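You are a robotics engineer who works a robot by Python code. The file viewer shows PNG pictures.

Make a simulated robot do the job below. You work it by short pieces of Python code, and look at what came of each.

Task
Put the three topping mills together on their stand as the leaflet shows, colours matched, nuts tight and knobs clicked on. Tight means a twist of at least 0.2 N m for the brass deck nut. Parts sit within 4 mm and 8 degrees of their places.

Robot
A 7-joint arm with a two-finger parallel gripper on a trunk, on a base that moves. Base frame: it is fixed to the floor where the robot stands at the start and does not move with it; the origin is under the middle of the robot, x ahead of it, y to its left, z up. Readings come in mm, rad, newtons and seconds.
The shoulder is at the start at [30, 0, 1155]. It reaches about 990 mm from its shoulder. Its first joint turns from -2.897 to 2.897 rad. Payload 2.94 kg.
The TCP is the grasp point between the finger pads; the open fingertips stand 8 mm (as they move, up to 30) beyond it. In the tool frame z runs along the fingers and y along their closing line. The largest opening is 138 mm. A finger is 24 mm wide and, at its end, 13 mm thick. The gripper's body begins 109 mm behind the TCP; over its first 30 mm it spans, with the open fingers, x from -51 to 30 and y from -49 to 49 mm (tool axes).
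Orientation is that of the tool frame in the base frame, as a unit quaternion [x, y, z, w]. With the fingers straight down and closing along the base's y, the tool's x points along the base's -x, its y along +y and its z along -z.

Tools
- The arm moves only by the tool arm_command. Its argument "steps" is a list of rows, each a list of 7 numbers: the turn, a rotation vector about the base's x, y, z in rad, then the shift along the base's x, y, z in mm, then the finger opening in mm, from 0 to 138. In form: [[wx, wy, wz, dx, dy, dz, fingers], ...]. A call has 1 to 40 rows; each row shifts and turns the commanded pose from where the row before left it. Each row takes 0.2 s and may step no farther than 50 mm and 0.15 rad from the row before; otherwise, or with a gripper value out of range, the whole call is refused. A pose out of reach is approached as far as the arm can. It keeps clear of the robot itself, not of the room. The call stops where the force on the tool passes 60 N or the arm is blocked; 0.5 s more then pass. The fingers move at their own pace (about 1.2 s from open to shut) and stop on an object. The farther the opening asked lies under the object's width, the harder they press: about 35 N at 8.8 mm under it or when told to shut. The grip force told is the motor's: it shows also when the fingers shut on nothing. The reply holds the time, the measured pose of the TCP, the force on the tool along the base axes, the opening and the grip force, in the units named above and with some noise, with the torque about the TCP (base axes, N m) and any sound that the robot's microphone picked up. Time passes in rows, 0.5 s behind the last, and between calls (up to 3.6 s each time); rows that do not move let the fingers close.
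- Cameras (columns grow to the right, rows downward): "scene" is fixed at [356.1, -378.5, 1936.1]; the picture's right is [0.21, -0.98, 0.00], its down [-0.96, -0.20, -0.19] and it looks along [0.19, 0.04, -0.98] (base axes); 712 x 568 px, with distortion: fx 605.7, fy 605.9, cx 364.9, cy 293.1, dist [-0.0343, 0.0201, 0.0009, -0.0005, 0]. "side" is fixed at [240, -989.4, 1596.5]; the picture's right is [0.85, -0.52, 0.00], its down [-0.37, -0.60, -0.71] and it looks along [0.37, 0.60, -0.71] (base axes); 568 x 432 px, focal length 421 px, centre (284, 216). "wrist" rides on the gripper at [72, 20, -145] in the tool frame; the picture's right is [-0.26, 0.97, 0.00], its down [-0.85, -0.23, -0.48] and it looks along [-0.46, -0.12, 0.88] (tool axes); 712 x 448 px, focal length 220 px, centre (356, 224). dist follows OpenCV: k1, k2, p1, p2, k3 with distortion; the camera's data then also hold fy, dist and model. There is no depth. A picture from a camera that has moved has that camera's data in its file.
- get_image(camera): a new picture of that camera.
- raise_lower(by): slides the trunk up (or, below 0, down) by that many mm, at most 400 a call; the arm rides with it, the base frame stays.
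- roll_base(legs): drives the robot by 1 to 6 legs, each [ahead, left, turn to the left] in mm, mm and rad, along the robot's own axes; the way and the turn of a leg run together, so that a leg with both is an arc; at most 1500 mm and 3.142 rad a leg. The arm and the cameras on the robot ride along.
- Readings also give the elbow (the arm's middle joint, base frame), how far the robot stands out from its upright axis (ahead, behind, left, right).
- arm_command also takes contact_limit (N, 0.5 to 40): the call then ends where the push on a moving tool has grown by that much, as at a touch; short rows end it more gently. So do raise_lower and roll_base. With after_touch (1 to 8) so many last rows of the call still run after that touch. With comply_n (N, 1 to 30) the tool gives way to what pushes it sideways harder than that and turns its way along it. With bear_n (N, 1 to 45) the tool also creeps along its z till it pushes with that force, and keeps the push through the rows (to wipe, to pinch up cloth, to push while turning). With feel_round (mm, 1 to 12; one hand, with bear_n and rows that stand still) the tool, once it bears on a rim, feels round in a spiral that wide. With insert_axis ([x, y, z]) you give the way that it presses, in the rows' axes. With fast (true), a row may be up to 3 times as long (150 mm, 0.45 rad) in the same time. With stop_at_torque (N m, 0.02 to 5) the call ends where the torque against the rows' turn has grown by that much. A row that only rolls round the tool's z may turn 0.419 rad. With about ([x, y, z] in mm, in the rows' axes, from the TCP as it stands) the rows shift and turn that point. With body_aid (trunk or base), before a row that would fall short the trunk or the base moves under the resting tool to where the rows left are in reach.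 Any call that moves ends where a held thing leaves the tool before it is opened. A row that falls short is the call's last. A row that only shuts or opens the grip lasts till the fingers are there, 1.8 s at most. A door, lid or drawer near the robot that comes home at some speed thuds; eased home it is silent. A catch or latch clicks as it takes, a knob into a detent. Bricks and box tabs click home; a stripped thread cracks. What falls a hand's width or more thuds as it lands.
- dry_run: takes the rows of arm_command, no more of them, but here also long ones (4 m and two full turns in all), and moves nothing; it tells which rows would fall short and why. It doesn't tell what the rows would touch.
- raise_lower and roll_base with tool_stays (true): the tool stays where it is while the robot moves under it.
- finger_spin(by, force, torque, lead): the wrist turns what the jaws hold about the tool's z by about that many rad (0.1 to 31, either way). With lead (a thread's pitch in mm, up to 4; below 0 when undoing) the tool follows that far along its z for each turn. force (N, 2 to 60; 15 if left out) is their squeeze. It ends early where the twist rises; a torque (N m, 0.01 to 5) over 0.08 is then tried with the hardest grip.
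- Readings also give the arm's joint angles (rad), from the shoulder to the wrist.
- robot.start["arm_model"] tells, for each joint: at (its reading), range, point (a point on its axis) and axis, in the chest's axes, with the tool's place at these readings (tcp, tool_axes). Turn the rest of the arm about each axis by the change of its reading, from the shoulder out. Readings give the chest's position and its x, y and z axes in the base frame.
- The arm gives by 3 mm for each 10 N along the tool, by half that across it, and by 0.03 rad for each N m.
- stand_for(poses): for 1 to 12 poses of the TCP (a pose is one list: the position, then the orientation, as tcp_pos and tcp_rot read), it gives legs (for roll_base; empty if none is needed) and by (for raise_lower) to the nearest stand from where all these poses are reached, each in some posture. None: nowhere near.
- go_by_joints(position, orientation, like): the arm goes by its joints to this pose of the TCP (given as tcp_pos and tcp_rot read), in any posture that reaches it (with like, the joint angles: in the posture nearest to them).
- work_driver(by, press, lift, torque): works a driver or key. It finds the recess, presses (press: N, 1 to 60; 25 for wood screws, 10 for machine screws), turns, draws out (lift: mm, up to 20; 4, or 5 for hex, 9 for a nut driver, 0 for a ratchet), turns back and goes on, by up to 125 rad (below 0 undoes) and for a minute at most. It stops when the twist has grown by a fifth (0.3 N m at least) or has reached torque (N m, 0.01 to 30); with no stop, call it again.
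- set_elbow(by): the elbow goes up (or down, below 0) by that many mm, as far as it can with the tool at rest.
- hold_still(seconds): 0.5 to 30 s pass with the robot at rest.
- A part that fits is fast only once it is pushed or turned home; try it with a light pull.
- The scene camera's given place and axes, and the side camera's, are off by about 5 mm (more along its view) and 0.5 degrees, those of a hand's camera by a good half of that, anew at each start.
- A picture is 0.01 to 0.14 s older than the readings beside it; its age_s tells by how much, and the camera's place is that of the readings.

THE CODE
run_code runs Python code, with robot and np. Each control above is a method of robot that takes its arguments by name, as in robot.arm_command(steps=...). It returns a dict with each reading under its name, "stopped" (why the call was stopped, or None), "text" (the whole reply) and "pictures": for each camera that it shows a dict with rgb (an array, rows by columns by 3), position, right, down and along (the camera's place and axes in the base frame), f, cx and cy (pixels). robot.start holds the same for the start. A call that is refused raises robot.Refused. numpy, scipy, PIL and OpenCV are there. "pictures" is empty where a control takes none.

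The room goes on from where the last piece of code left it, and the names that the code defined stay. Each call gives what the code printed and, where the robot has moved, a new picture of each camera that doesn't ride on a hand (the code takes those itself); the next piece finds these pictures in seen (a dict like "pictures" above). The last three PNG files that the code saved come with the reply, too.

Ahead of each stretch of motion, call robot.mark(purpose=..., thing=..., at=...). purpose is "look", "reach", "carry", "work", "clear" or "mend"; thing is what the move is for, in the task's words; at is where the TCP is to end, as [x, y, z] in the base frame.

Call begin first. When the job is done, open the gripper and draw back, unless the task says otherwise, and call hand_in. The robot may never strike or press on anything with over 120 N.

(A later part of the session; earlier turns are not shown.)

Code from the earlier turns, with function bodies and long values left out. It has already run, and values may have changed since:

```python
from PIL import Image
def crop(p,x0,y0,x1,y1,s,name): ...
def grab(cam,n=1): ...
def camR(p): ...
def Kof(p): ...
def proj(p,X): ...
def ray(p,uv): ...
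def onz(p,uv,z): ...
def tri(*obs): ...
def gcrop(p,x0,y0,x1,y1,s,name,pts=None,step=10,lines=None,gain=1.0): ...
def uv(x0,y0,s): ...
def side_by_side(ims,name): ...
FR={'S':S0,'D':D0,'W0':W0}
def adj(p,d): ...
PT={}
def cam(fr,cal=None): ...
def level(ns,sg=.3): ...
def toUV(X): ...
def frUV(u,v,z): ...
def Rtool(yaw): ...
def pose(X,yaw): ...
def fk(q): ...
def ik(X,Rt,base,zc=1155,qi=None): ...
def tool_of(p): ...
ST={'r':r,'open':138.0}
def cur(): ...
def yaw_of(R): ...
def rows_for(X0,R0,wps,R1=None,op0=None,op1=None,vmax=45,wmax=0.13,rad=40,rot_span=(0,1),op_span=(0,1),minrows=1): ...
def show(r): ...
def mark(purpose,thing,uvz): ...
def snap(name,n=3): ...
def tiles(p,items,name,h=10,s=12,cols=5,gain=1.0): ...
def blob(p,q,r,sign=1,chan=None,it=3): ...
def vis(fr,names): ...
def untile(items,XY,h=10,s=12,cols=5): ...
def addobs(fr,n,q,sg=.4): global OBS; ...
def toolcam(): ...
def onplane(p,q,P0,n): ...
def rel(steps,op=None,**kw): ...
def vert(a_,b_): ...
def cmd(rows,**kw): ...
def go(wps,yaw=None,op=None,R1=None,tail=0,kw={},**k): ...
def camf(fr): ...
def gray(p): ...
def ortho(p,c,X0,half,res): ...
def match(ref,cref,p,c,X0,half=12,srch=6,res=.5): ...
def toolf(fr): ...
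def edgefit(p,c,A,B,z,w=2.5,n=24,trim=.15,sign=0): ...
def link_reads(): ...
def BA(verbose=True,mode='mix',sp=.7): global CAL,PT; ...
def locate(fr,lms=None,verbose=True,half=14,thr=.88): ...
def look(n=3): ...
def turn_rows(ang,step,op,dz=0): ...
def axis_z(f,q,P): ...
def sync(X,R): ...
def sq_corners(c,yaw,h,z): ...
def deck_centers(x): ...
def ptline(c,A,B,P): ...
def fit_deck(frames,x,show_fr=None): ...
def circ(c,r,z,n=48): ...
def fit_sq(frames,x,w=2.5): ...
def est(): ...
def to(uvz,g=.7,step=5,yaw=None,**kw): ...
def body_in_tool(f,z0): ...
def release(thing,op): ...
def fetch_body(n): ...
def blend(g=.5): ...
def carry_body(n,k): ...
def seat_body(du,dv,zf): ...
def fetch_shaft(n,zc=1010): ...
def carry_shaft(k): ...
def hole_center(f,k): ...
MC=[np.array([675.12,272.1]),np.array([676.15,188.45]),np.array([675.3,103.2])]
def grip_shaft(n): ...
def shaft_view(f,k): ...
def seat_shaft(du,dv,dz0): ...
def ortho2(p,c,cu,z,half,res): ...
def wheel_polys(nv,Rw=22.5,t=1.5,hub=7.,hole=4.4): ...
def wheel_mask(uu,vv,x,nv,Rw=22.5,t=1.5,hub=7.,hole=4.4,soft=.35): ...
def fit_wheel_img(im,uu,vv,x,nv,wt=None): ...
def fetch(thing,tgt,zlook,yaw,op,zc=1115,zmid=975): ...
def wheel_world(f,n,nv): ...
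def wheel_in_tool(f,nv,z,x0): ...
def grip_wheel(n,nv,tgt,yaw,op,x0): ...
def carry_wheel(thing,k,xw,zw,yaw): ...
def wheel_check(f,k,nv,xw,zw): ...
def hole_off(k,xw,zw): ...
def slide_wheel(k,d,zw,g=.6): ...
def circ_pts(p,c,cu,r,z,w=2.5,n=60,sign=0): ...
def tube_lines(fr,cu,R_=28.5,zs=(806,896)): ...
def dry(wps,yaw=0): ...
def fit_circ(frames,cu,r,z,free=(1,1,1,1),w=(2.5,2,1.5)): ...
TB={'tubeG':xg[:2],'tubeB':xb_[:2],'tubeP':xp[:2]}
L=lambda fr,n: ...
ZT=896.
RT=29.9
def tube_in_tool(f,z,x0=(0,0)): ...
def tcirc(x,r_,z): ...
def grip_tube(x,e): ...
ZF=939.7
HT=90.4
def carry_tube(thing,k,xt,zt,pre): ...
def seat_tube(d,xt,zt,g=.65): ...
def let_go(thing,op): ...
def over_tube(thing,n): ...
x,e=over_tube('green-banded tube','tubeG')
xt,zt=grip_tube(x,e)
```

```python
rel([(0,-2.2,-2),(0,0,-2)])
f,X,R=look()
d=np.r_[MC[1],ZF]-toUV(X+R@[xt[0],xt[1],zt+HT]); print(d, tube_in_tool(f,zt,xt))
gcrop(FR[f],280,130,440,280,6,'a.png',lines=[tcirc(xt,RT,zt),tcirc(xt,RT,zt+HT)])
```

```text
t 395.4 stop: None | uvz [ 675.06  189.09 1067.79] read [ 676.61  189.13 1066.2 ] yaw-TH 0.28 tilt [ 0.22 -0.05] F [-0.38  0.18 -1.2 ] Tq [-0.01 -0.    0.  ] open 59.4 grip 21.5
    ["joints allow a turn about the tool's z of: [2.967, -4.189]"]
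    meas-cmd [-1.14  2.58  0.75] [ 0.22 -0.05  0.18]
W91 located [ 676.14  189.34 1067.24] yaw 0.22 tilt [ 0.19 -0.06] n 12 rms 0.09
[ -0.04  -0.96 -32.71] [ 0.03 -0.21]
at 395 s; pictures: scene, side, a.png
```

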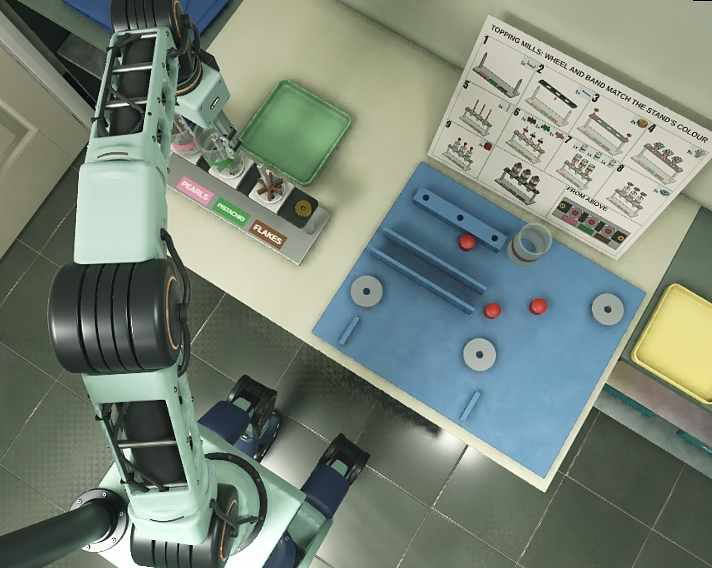

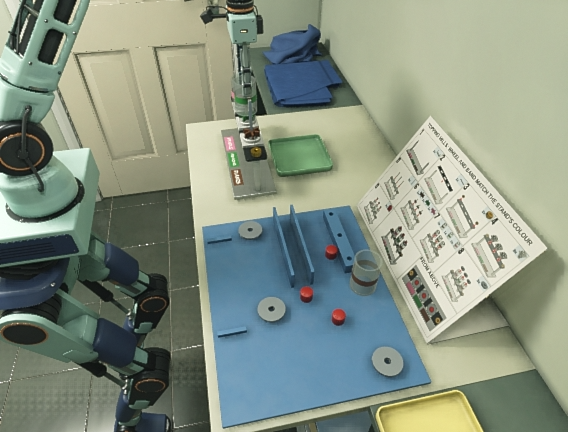

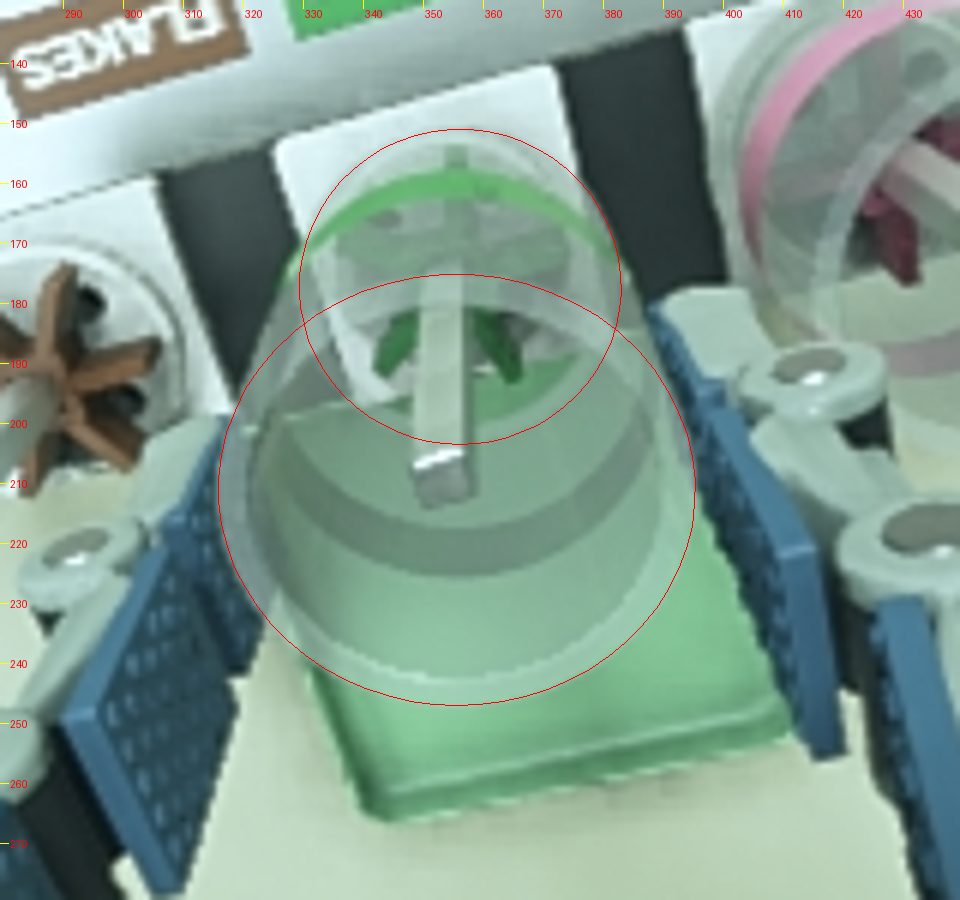

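```python
zb=seat_tube(d,xt,zt)
```

```text
t 397.6 stop: None | uvz [ 674.23  186.02 1033.55] read [ 675.77  187.33 1032.3 ] yaw-TH 0.21 tilt [ 0.17 -0.16] F [0.9  0.75 1.3 ] Tq [-0.02 -0.01 -0.01] open 59.4 grip 20.6
    ["joints allow a turn about the tool's z of: [2.967, -4.189]"]
    meas-cmd [-1.95  0.13  2.22] [ 0.17 -0.16  0.11]
W92 located [ 675.09  187.54 1032.62] yaw 0.25 tilt [ 0.2  -0.14] n 12 rms 0.06
tube foot z 937.7817414270302 in hand [ 0.04 -0.26]
at 398 s; pictures: scene, side, a.png
```

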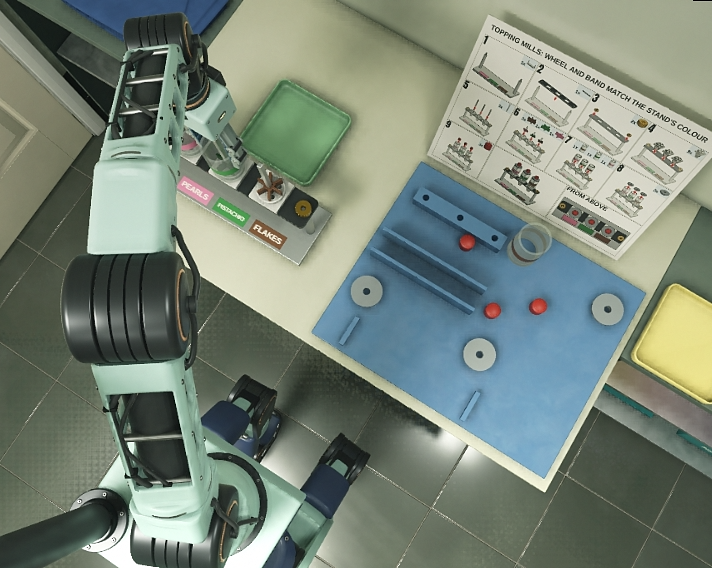

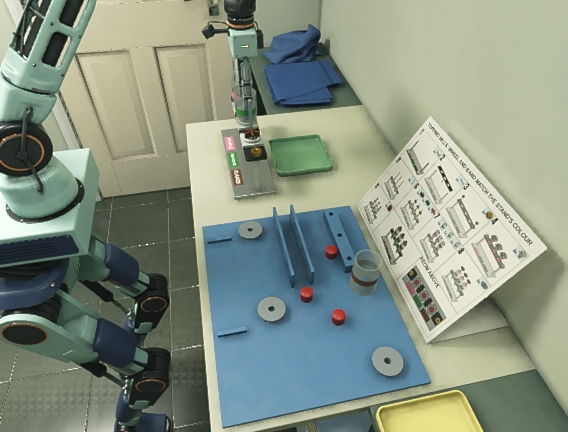

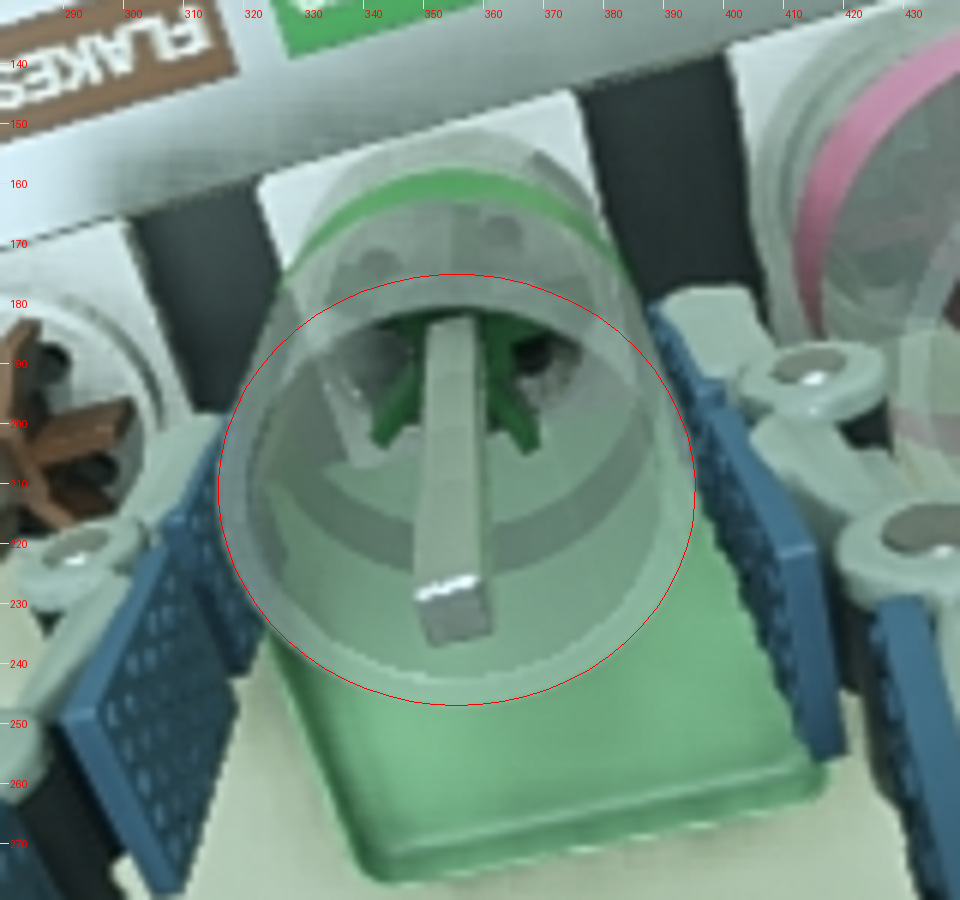

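```python
fG=let_go('green-banded tube',70)
gcrop(FR[fG],280,130,440,280,6,'a.png')
x,e=over_tube('brown-banded tube','tubeB')
```

```text
t 398.2 stop: None | uvz [ 673.95  185.58 1031.7 ] read [ 675.75  185.62 1032.8 ] yaw-TH 0.23 tilt [ 0.2  -0.06] F [ 0.32 -0.31 -0.2 ] Tq [-0.01 -0.   -0.03] open 69.5 grip 0.1
    ['mean force: [0.23, 0.23, 0.76]', "joints allow a turn about the tool's z of: [2.967, -4.189]"]
    meas-cmd [-2.23 -0.3   0.38] [ 0.2  -0.06  0.13]
W93 located [ 675.27  187.35 1031.64] yaw 0.24 tilt [ 0.22 -0.06] n 12 rms 0.08
t 402.4 stop: None | uvz [ 855.37 -328.2   934.87] read [ 856.24 -328.65  934.5 ] yaw-TH -0.10 tilt [0.03 0.18] F [ 0.54 -0.02  0.3 ] Tq [ 0.01  0.   -0.01] open 73.0 grip 0.0
    ["joints allow a turn about the tool's z of: [3.491, -2.967]"]
    meas-cmd [-3.09  0.58 -0.13] [ 0.03  0.18 -0.1 ]
W94 located [ 856.75 -328.39  934.86] yaw -0.08 tilt [0.03 0.16] n 1 rms 0.04
[-1.82 -0.41 38.86] [-2.13 -0.94]
at 402 s; pictures: scene, side, a.png, b.png
```

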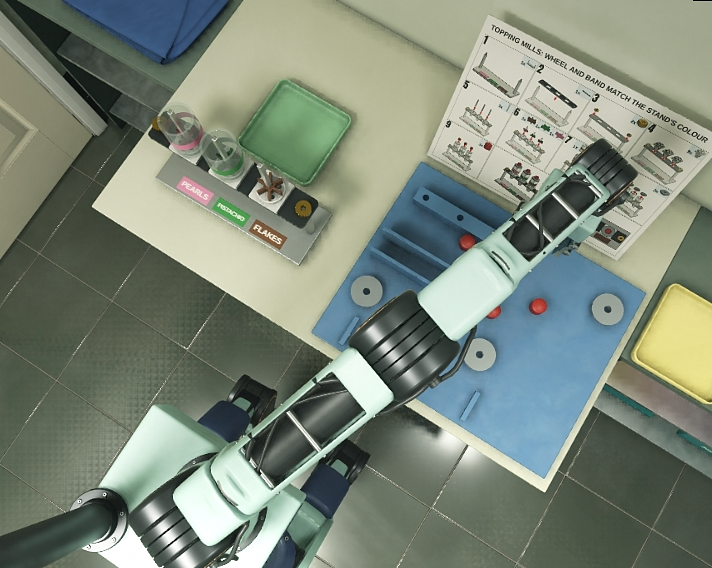

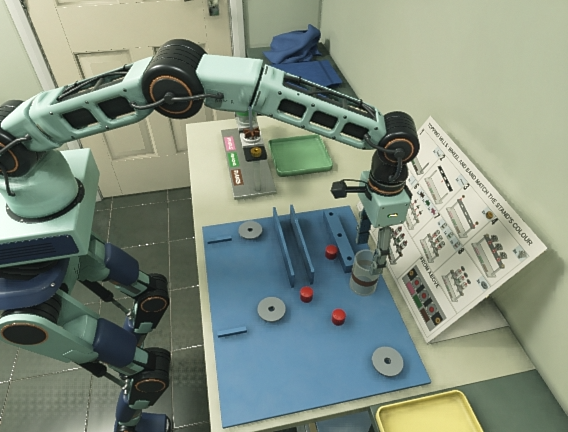

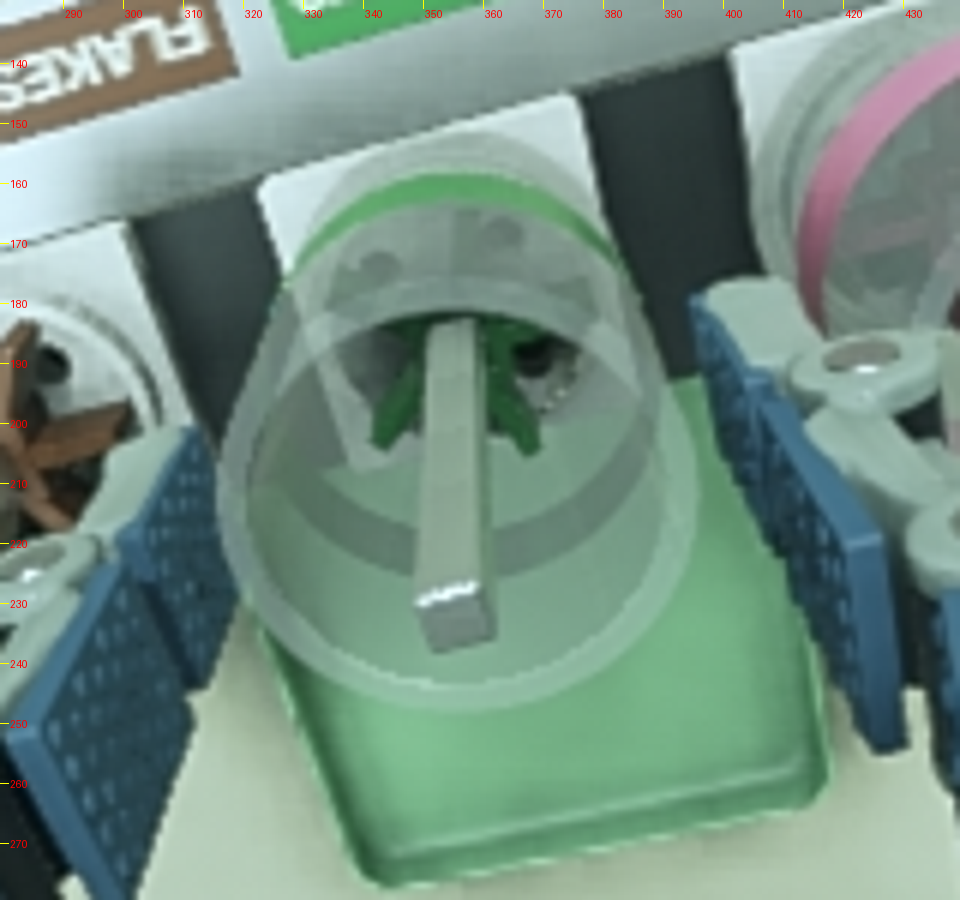

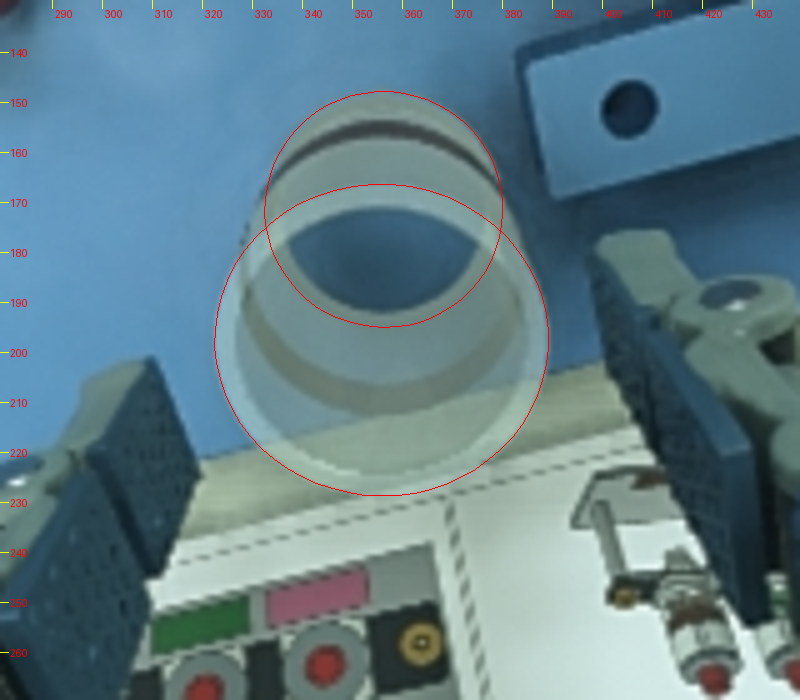

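```python
xt,zt=grip_tube(x,e)
```

```text
t 404.2 stop: None | uvz [ 859.8  -330.32  900.23] read [ 860.39 -329.81  900.  ] yaw-TH -0.03 tilt [0.02 0.13] F [ 0.42 -0.27 -0.1 ] Tq [-0.01  0.01  0.05] open 73.0 grip 0.1
    ["joints allow a turn about the tool's z of: [3.491, -2.967]"]
    meas-cmd [ 0.13 -0.98  0.09] [ 0.02  0.13 -0.03]
t 405.0 stop: None | uvz [ 859.3  -329.95  900.35] read [ 859.93 -329.44  900.1 ] yaw-TH -0.03 tilt [0.03 0.11] F [-0.79 -1.35  0.1 ] Tq [ 0.01 -0.02 -0.02] open 59.0 grip 23.1
    ['mean force: [0.06, -0.05, 0.23]', "joints allow a turn about the tool's z of: [3.491, -2.967]"]
    meas-cmd [-0.37 -0.61  0.21] [ 0.03  0.11 -0.03]
W95 located [ 859.76 -329.95  900.47] yaw -0.03 tilt [0.02 0.11] n 1 rms 0.02
in hand [ 0.61 -0.2 ] 4.283882125910054
at 405 s; pictures: scene, side, a.png
```

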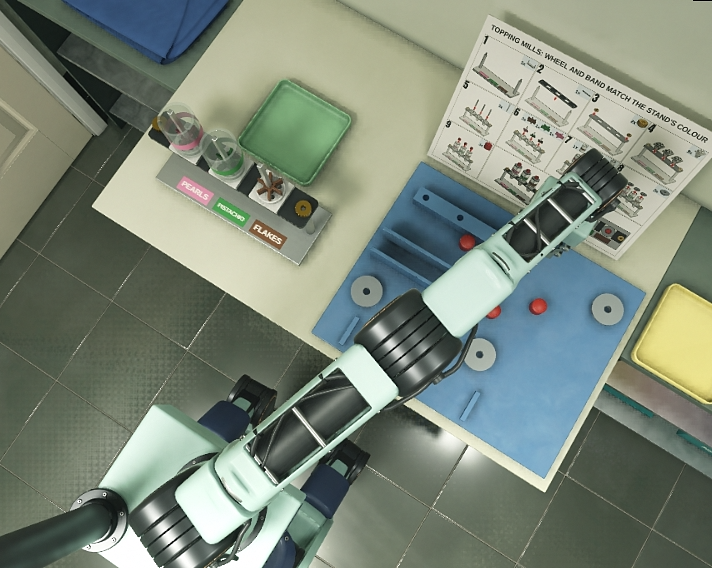

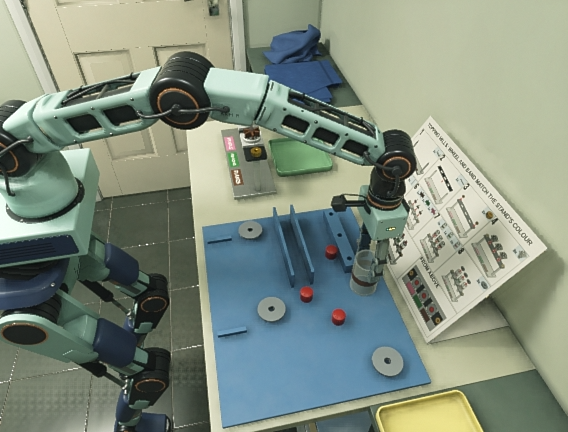

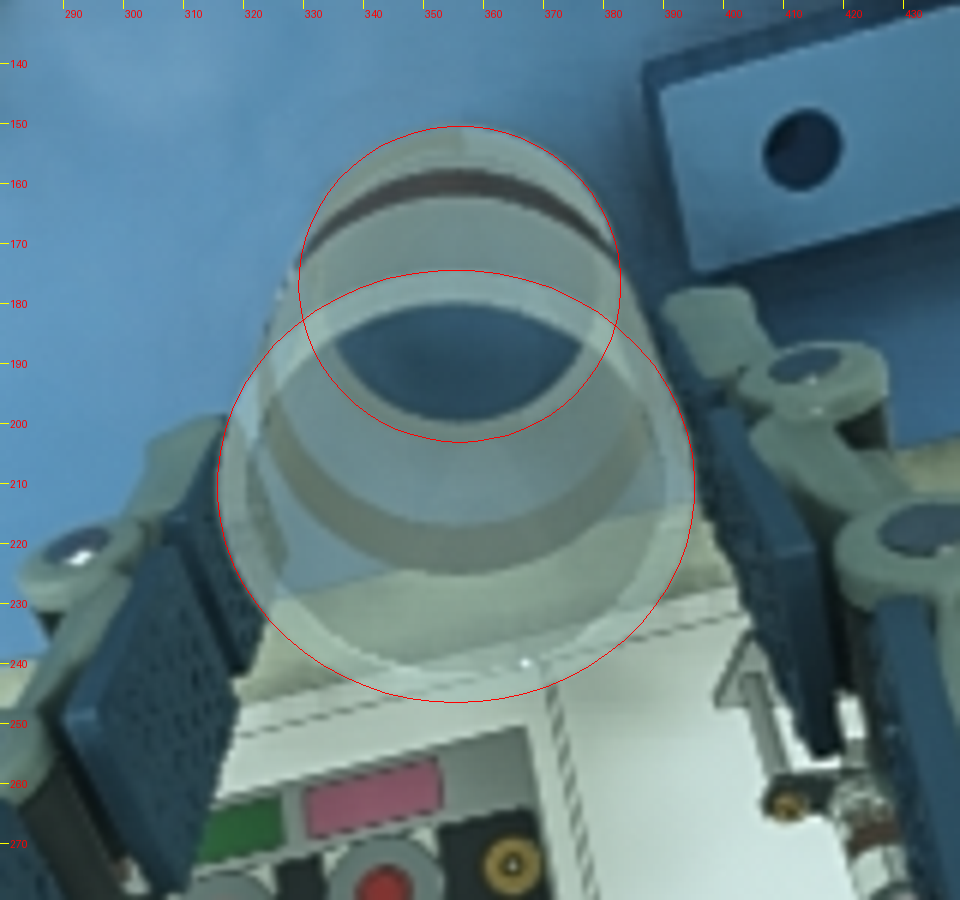

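```python
d=carry_tube('brown-banded tube',2,xt,zt,lambda u0,v0:[(u0,v0,985)])
```

```text
t 409.2 stop: None | uvz [ 676.59  103.48 1071.88] read [ 676.27  103.93 1070.7 ] yaw-TH -0.00 tilt [-0.02  0.02] F [ 0.01  0.85 -1.5 ] Tq [-0.02  0.02  0.  ] open 59.0 grip 23.2
    ["joints allow a turn about the tool's z of: [3.316, -4.189]"]
    meas-cmd [0.68 0.08 1.  ] [-0.02  0.02 -0.1 ]
W96 located [ 676.26  104.76 1071.17] yaw -0.05 tilt [0.03 0.05] n 11 rms 0.14
in hand [ 0.71 -0.34] body - tube foot [ -0.27  -1.42 -36.78]
at 409 s; pictures: scene, side, a.png
```

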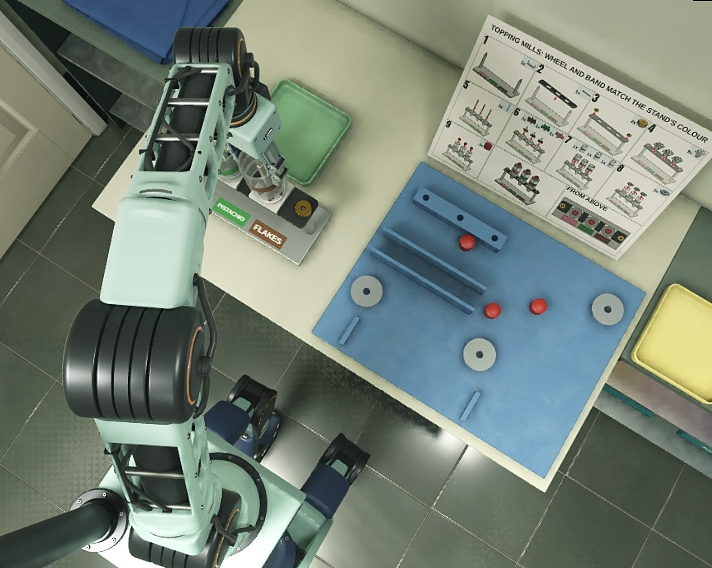

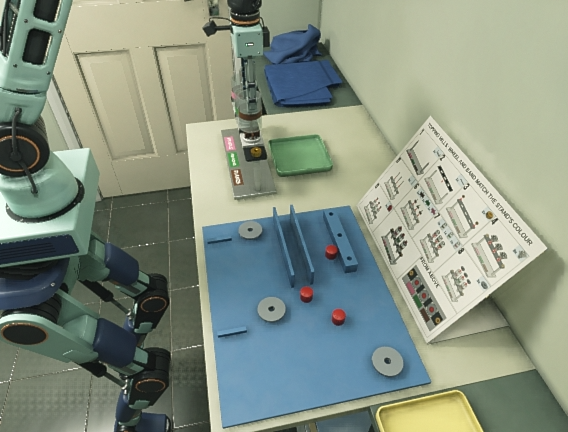

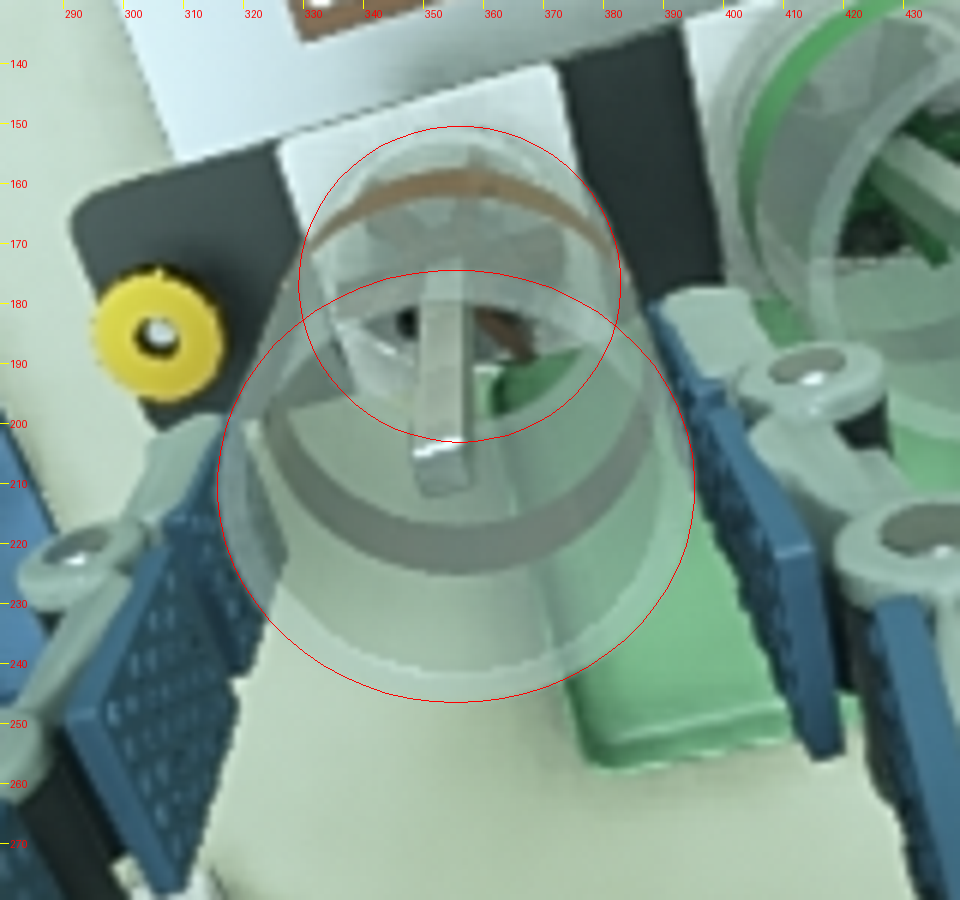

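```python
zb=seat_tube(d,xt,zt,g=.6)
```

```text
t 411.3 stop: None | uvz [ 676.57  102.32 1035.64] read [ 676.33  104.06 1034.1 ] yaw-TH -0.06 tilt [-0.06 -0.01] F [ 0.61 -0.21  3.8 ] Tq [-0.01  0.06 -0.02] open 59.0 grip 23.2
    ["joints allow a turn about the tool's z of: [3.316, -4.189]"]
    meas-cmd [ 0.82 -0.22  4.53] [-0.06 -0.01 -0.16]
W97 located [ 676.18  104.44 1034.22] yaw -0.07 tilt [-0.03 -0.01] n 11 rms 0.10
tube foot z 939.5347038199144 in hand [ 0.74 -0.31]
at 411 s; pictures: scene, side, a.png
```

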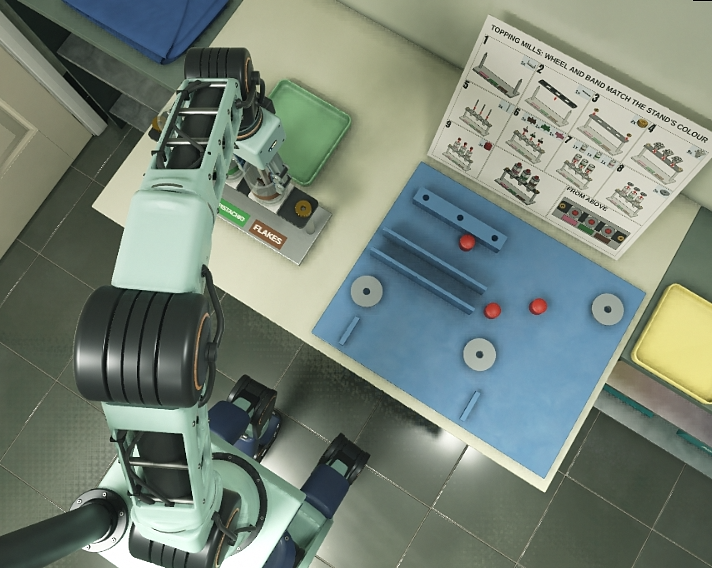

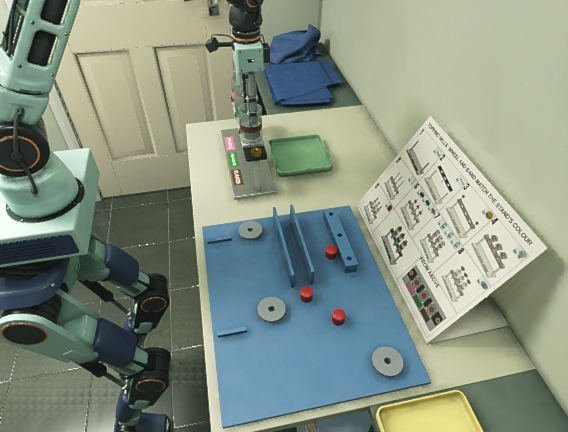

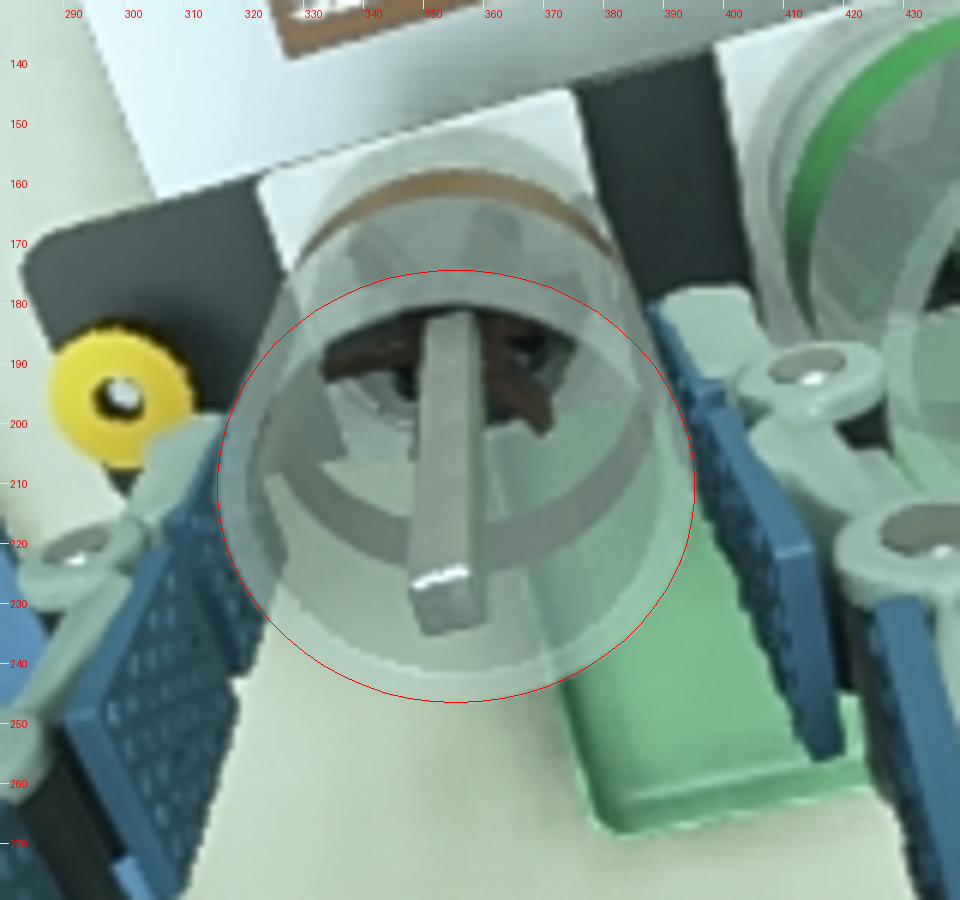

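```python
fB=let_go('brown-banded tube',70)
res=[]
for n in ['lid1','lid2','lid3']:
    P=frUV(*PT[n][:2],819.3)
    for f in FR:
        if not f.startswith('W'): continue
        try: c=camf(f)
        except Exception: continue
        dd=P-c['position']
        if dd@c['along']<=0: continue
        q=proj(c,P)[0]
        if 30<q[0]<680 and 30<q[1]<330:
            res.append((n,f,round(np.linalg.norm(dd)),round(np.degrees(np.arctan2(-dd[2],np.hypot(dd[0],dd[1])))),np.round(q)))
for n in ['lid1','lid2','lid3']:
    L=sorted([r for r in res if r[0]==n],key=lambda r:r[2])[:14]
    for r in L: print(r)
```

```text
t 412.7 stop: None | uvz [ 676.72  102.31 1035.7 ] read [ 676.43  104.09 1034.1 ] yaw-TH -0.05 tilt [-0.06  0.02] F [ 0.61 -0.21 -0.8 ] Tq [-0.04  0.01 -0.01] open 70.5 grip 0.1
    ['mean force: [0.21, 0.19, -0.33]', "joints allow a turn about the tool's z of: [3.316, -4.189]"]
    meas-cmd [ 0.97 -0.24  4.59] [-0.06  0.02 -0.15]
W98 located [ 676.29  104.48 1034.24] yaw -0.06 tilt [-0.03  0.02] n 11 rms 0.11
('lid1', 'W5', 186, 53, array([275., 234.]))
('lid1', 'W6', 186, 54, array([276., 233.]))
('lid1', 'W4', 192, 56, array([280., 225.]))
('lid1', 'W3', 206, 57, array([284., 222.]))
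('lid1', 'W79', 212, 52, array([567.,  56.]))
('lid1', 'W78', 231, 55, array([542.,  62.]))
('lid1', 'W2', 279, 67, array([301., 187.]))
('lid1', 'W34', 330, 41, array([54., 51.]))
('lid1', 'W35', 331, 42, array([57., 54.]))
('lid1', 'W33', 342, 44, array([77., 59.]))
('lid1', 'W32', 479, 38, array([ 41., 107.]))
('lid1', 'W29', 489, 38, array([ 65., 148.]))
('lid1', 'W31', 492, 37, array([635., 185.]))
('lid1', 'W28', 495, 38, array([ 72., 147.]))
('lid2', 'W79', 199, 57, array([217., 156.]))
('lid2', 'W78', 218, 61, array([235., 151.]))
('lid2', 'W2', 407, 39, array([102., 179.]))
('lid2', 'W1', 505, 63, array([303., 206.]))
('lid2', 'W0', 627, 46, array([197., 219.]))
('lid3', 'W89', 386, 36, array([ 93., 207.]))
('lid3', 'W78', 390, 29, array([194., 328.]))
('lid3', 'W69', 399, 25, array([ 88., 315.]))
('lid3', 'W88', 409, 40, array([121., 196.]))
('lid3', 'W68', 410, 28, array([108., 301.]))
('lid3', 'W2', 607, 25, array([ 57., 292.]))
('lid3', 'W1', 661, 43, array([244., 270.]))
('lid3', 'W0', 826, 33, array([124., 259.]))
at 413 s; pictures: scene, side
```

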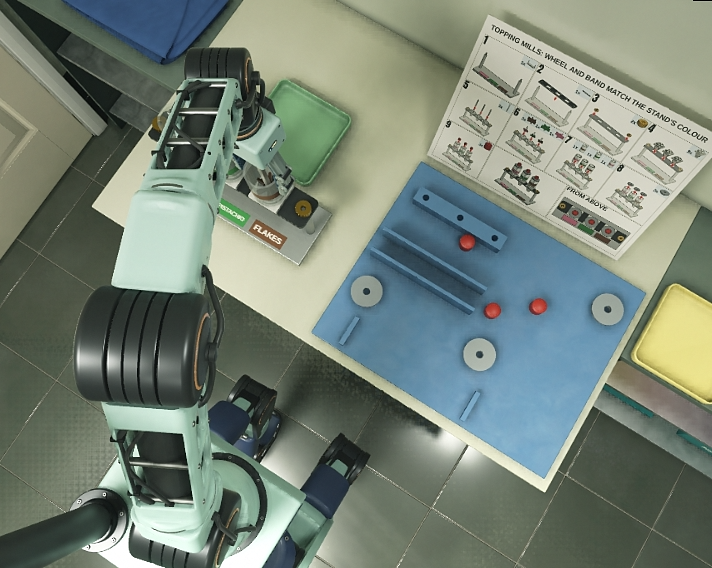

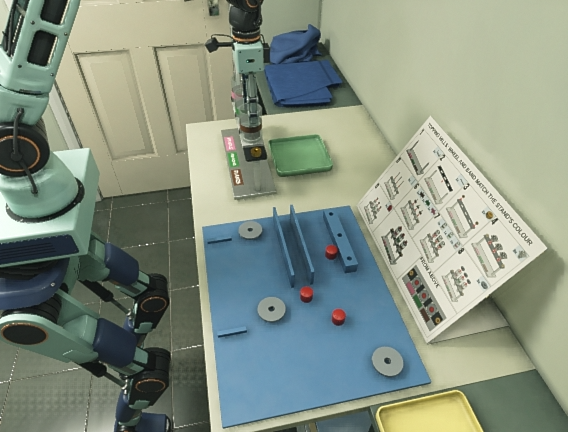

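```python
ims=[]
def wcirc(f,cu,r,z):
    t=np.linspace(0,2*np.pi,60); return proj(camf(f),np.array([frUV(cu[0]+r*np.cos(a),cu[1]+r*np.sin(a),z) for a in t]))
for n,f in [('lid1','W5'),('lid1','W79'),('lid1','W34'),('lid2','W79'),('lid3','W78'),('lid3','W69')]:
    P=frUV(*PT[n][:2],816); c=camf(f); L=wcirc(f,PT[n],40,816); q=.5*(L.min(0)+L.max(0)); h=.5*(L.max(0)-L.min(0)).max()
    ims.append(gcrop(FR[f],q[0]-h,q[1]-h,q[0]+h,q[1]+h,450/(2*h),None).resize((450,450)))
W=Image.new('RGB',(1350,900))
for i,im in enumerate(ims): W.paste(im,((i%3)*450,(i//3)*450))
W.save('a.png')
print(fit_circ(['W2','W3','W4','W5','W78','W79','W33','W34'],PT['lid1'],30,819.3))
print(fit_circ(['W2','W78','W79'],PT['lid2'],30,819.3))
print(fit_circ(['W2','W3','W4','W5','W78','W79','W33','W34'],PT['lid1'],6.3,819.3,w=(1.5,1.2,1)))
print(fit_circ(['W78','W79'],PT['lid2'],6.3,819.3,free=(1,1,1,0),w=(1.5,1.2,1)))
```

```text
[ 552.3  -323.27   30.38  823.86]
[ 484.07 -555.88   28.83  818.14]
[ 555.19 -327.57    6.76  816.27]
Traceback (most recent call last):
  File "code113", line 13, in <module>
    print(fit_circ(['W78','W79'],PT['lid2'],6.3,819.3,free=(1,1,1,0),w=(1.5,1.2,1)))
          ~~~~~~~~^^^^^^^^^^^^^^^^^^^^^^^^^^^^^^^^^^^^^^^^^^^^^^^^^^^^^^^^^^^^^^^^^
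  File "code97", line 13, in fit_circ
    x[fr_]=least_squares(res,x[fr_],loss='cauchy').x
           ~~~~~~~~~~~~~^^^^^^^^^^^^^^^^^^^^^^^^^^
  File "code97", line 12, in res
    return np.concatenate(o)
           ~~~~~~~~~~~~~~^^^
ValueError: need at least one array to concatenate
at 413 s; pictures: a.png
```

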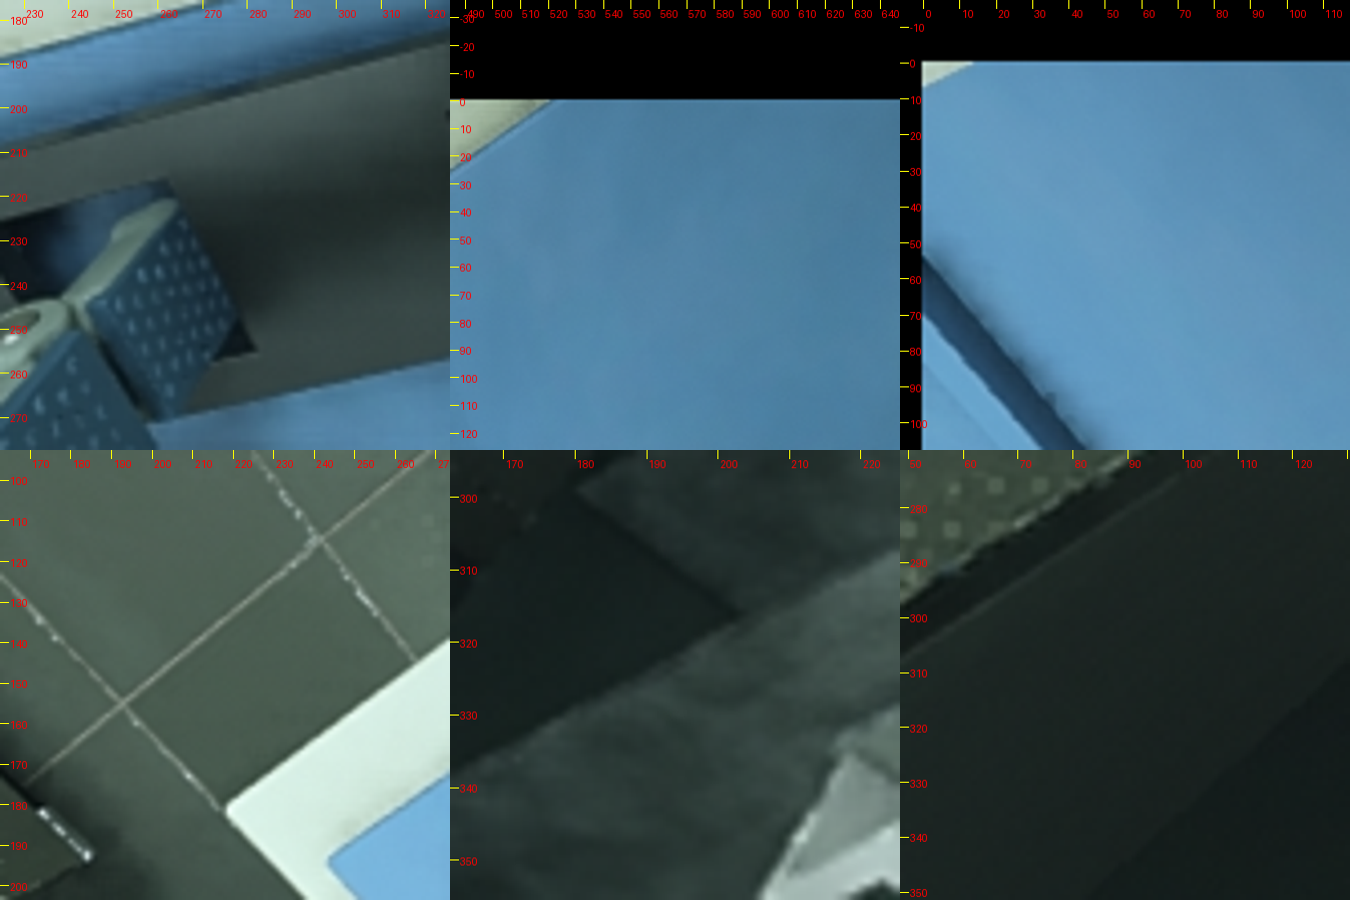

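```python
PU={n:toUV(PT[n]) for n in ['lid1','lid2','lid3','knob1','knob2','knob3']}
print(PU)
def views(P,maxn=14):
    res=[]
    for f in FR:
        if not f.startswith('W'): continue
        c=camf(f); dd=P-c['position']
        if dd@c['along']<=0: continue
        q=proj(c,P)[0]
        if 30<q[0]<680 and 30<q[1]<340:
            res.append((f,round(np.linalg.norm(dd)),round(np.degrees(np.arctan2(-dd[2],np.hypot(dd[0],dd[1])))),tuple(int(v) for v in q)))
    return sorted(res,key=lambda r:r[1])[:maxn]
for n in PU: print(n,views(frUV(*PU[n]),20))
```

```text
{'lid1': array([ 631.46, -118.27,  819.2 ]), 'lid2': array([ 641.84, -356.84,  819.26]), 'lid3': array([ 841.63, -517.51,  819.29]), 'knob1': array([ 811.35, -229.58,  828.9 ]), 'knob2': array([ 724.48, -335.51,  827.69]), 'knob3': array([ 776.44, -404.19,  828.34])}
lid1 [('W34', 220, 82, (330, 81)), ('W35', 222, 83, (330, 83)), ('W39', 230, 74, (419, 54)), ('W40', 230, 74, (419, 55)), ('W33', 238, 83, (330, 88)), ('W38', 240, 76, (410, 58)), ('W5', 244, 38, (542, 256)), ('W6', 244, 38, (541, 255)), ('W4', 250, 39, (536, 247)), ('W3', 258, 42, (524, 242)), ('W2', 317, 54, (479, 202)), ('W32', 339, 60, (232, 149)), ('W31', 345, 59, (477, 169)), ('W29', 349, 60, (237, 163)), ('W28', 355, 60, (239, 162)), ('W27', 357, 60, (239, 160)), ('W30', 365, 55, (446, 222)), ('W7', 381, 56, (265, 213)), ('W47', 384, 51, (194, 176)), ('W82', 394, 52, (200, 172))]
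lid2 [('W74', 169, 82, (380, 73)), ('W75', 169, 83, (378, 76)), ('W73', 188, 83, (379, 76)), ('W16', 222, 48, (121, 68)), ('W79', 232, 46, (540, 196)), ('W15', 240, 52, (148, 68)), ('W44', 243, 64, (242, 125)), ('W45', 244, 64, (242, 125)), ('W5', 247, 37, (284, 313)), ('W6', 247, 37, (284, 313)), ('W78', 250, 49, (523, 187)), ('W4', 251, 39, (288, 304)), ('W89', 253, 63, (475, 127)), ('W43', 259, 65, (248, 124)), ('W3', 263, 41, (291, 297)), ('W88', 284, 67, (458, 124)), ('W39', 286, 51, (173, 146)), ('W40', 286, 51, (173, 146)), ('W38', 298, 52, (177, 145)), ('W2', 322, 53, (304, 249))]
lid3 [('W69', 235, 45, (395, 286)), ('W68', 252, 49, (391, 270)), ('W84', 265, 58, (268, 204)), ('W74', 289, 35, (291, 323)), ('W75', 290, 35, (291, 324)), ('W83', 294, 62, (279, 193)), ('W73', 300, 39, (295, 309)), ('W95', 311, 47, (192, 209)), ('W94', 338, 50, (210, 200)), ('W89', 339, 42, (362, 303)), ('W26', 352, 29, (54, 250)), ('W25', 355, 30, (60, 241)), ('W88', 364, 46, (360, 285)), ('W16', 368, 27, (136, 321)), ('W24', 371, 34, (100, 228)), ('W15', 377, 30, (150, 303)), ('W62', 389, 45, (183, 213)), ('W63', 390, 45, (184, 215)), ('W44', 393, 34, (210, 304)), ('W45', 393, 34, (211, 305))]
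knob1 [('W26', 160, 82, (334, 129)), ('W25', 168, 83, (334, 123)), ('W16', 191, 54, (381, 250)), ('W24', 199, 84, (342, 126)), ('W15', 209, 59, (378, 234)), ('W13', 211, 55, (272, 225)), ('W14', 211, 55, (272, 225)), ('W95', 232, 69, (453, 104)), ('W12', 250, 62, (293, 203)), ('W44', 264, 53, (410, 249)), ('W45', 264, 53, (410, 248)), ('W94', 264, 72, (439, 108)), ('W62', 267, 81, (382, 136)), ('W63', 267, 81, (382, 136)), ('W74', 267, 36, (578, 243)), ('W75', 267, 36, (576, 243)), ('W39', 269, 52, (347, 262)), ('W40', 270, 52, (347, 261)), ('W56', 272, 76, (319, 154)), ('W57', 272, 76, (319, 155))]
knob2 [('W74', 178, 63, (438, 186)), ('W75', 179, 63, (436, 188)), ('W16', 195, 53, (217, 187)), ('W73', 196, 65, (431, 179)), ('W15', 214, 57, (230, 175)), ('W44', 238, 62, (296, 203)), ('W45', 238, 62, (297, 203)), ('W24', 246, 54, (166, 39)), ('W43', 253, 64, (298, 198)), ('W94', 261, 75, (310, 37)), ('W13', 269, 40, (102, 161)), ('W14', 269, 40, (102, 161)), ('W39', 275, 51, (232, 219)), ('W40', 275, 51, (232, 219)), ('W89', 282, 50, (500, 203)), ('W62', 283, 69, (262, 75)), ('W63', 283, 69, (261, 76)), ('W38', 287, 52, (233, 215)), ('W79', 291, 33, (589, 261)), ('W12', 298, 48, (158, 149))]
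knob3 [('W69', 173, 65, (448, 159)), ('W68', 194, 68, (435, 151)), ('W74', 202, 51, (370, 262)), ('W75', 203, 51, (369, 263)), ('W84', 217, 88, (349, 112)), ('W73', 218, 55, (369, 249)), ('W95', 237, 66, (252, 119)), ('W26', 251, 39, (81, 149)), ('W83', 251, 88, (351, 110)), ('W16', 252, 38, (180, 261)), ('W25', 257, 41, (90, 141)), ('W15', 266, 42, (195, 244)), ('W94', 269, 69, (266, 121)), ('W24', 277, 46, (136, 140)), ('W44', 288, 47, (259, 256)), ('W45', 288, 47, (260, 256)), ('W89', 288, 49, (439, 255)), ('W43', 301, 49, (262, 248)), ('W62', 307, 59, (227, 145)), ('W63', 307, 59, (228, 147))]
at 413 s; pictures: none, as the robot has not moved
```

```python
def sheet(items,name,rr=40,z=816,lines=None):
    ims=[]
    for n,f in items:
        L=wcirc(f,PU[n],rr,z); q=.5*(L.min(0)+L.max(0)); h=.5*(L.max(0)-L.min(0)).max()
        ims.append(gcrop(FR[f],q[0]-h,q[1]-h,q[0]+h,q[1]+h,450/(2*h),None,lines=None if lines is None else lines(n,f)).resize((450,450)))
    W=Image.new('RGB',(1350,450*((len(ims)+2)//3)))
    for i,im in enumerate(ims): W.paste(im,((i%3)*450,(i//3)*450))
    W.save(name)
sheet([('lid1','W34'),('lid1','W5'),('lid2','W74'),('lid2','W16'),('lid3','W69'),('lid3','W26')],'a.png')
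print(fit_circ(['W34','W35','W39','W33','W5','W3','W2'],PU['lid1'],6.3,819.3,w=(1.5,1.2,1)))
print(fit_circ(['W74','W75','W73','W16','W79','W44'],PU['lid2'],6.3,819.3,w=(1.5,1.2,1)))
print(fit_circ(['W34','W35','W33'],PU['lid1'],30,819.3,free=(1,1,1,0)))
print(fit_circ(['W74','W75','W73'],PU['lid2'],30,819.3,free=(1,1,1,0)))
sheet([('knob1','W26'),('knob1','W16'),('knob1','W74'),('knob2','W74'),('knob2','W16'),('knob3','W84')],'b.png',rr=25,z=820)
```

```text
[ 631.77 -117.77    6.68  820.26]
[ 642.17 -356.4     6.6   819.3 ]
[ 631.91 -117.96   29.92  819.3 ]
[ 642.23 -356.29   29.92  819.3 ]
at 413 s; pictures: a.png, b.png
```

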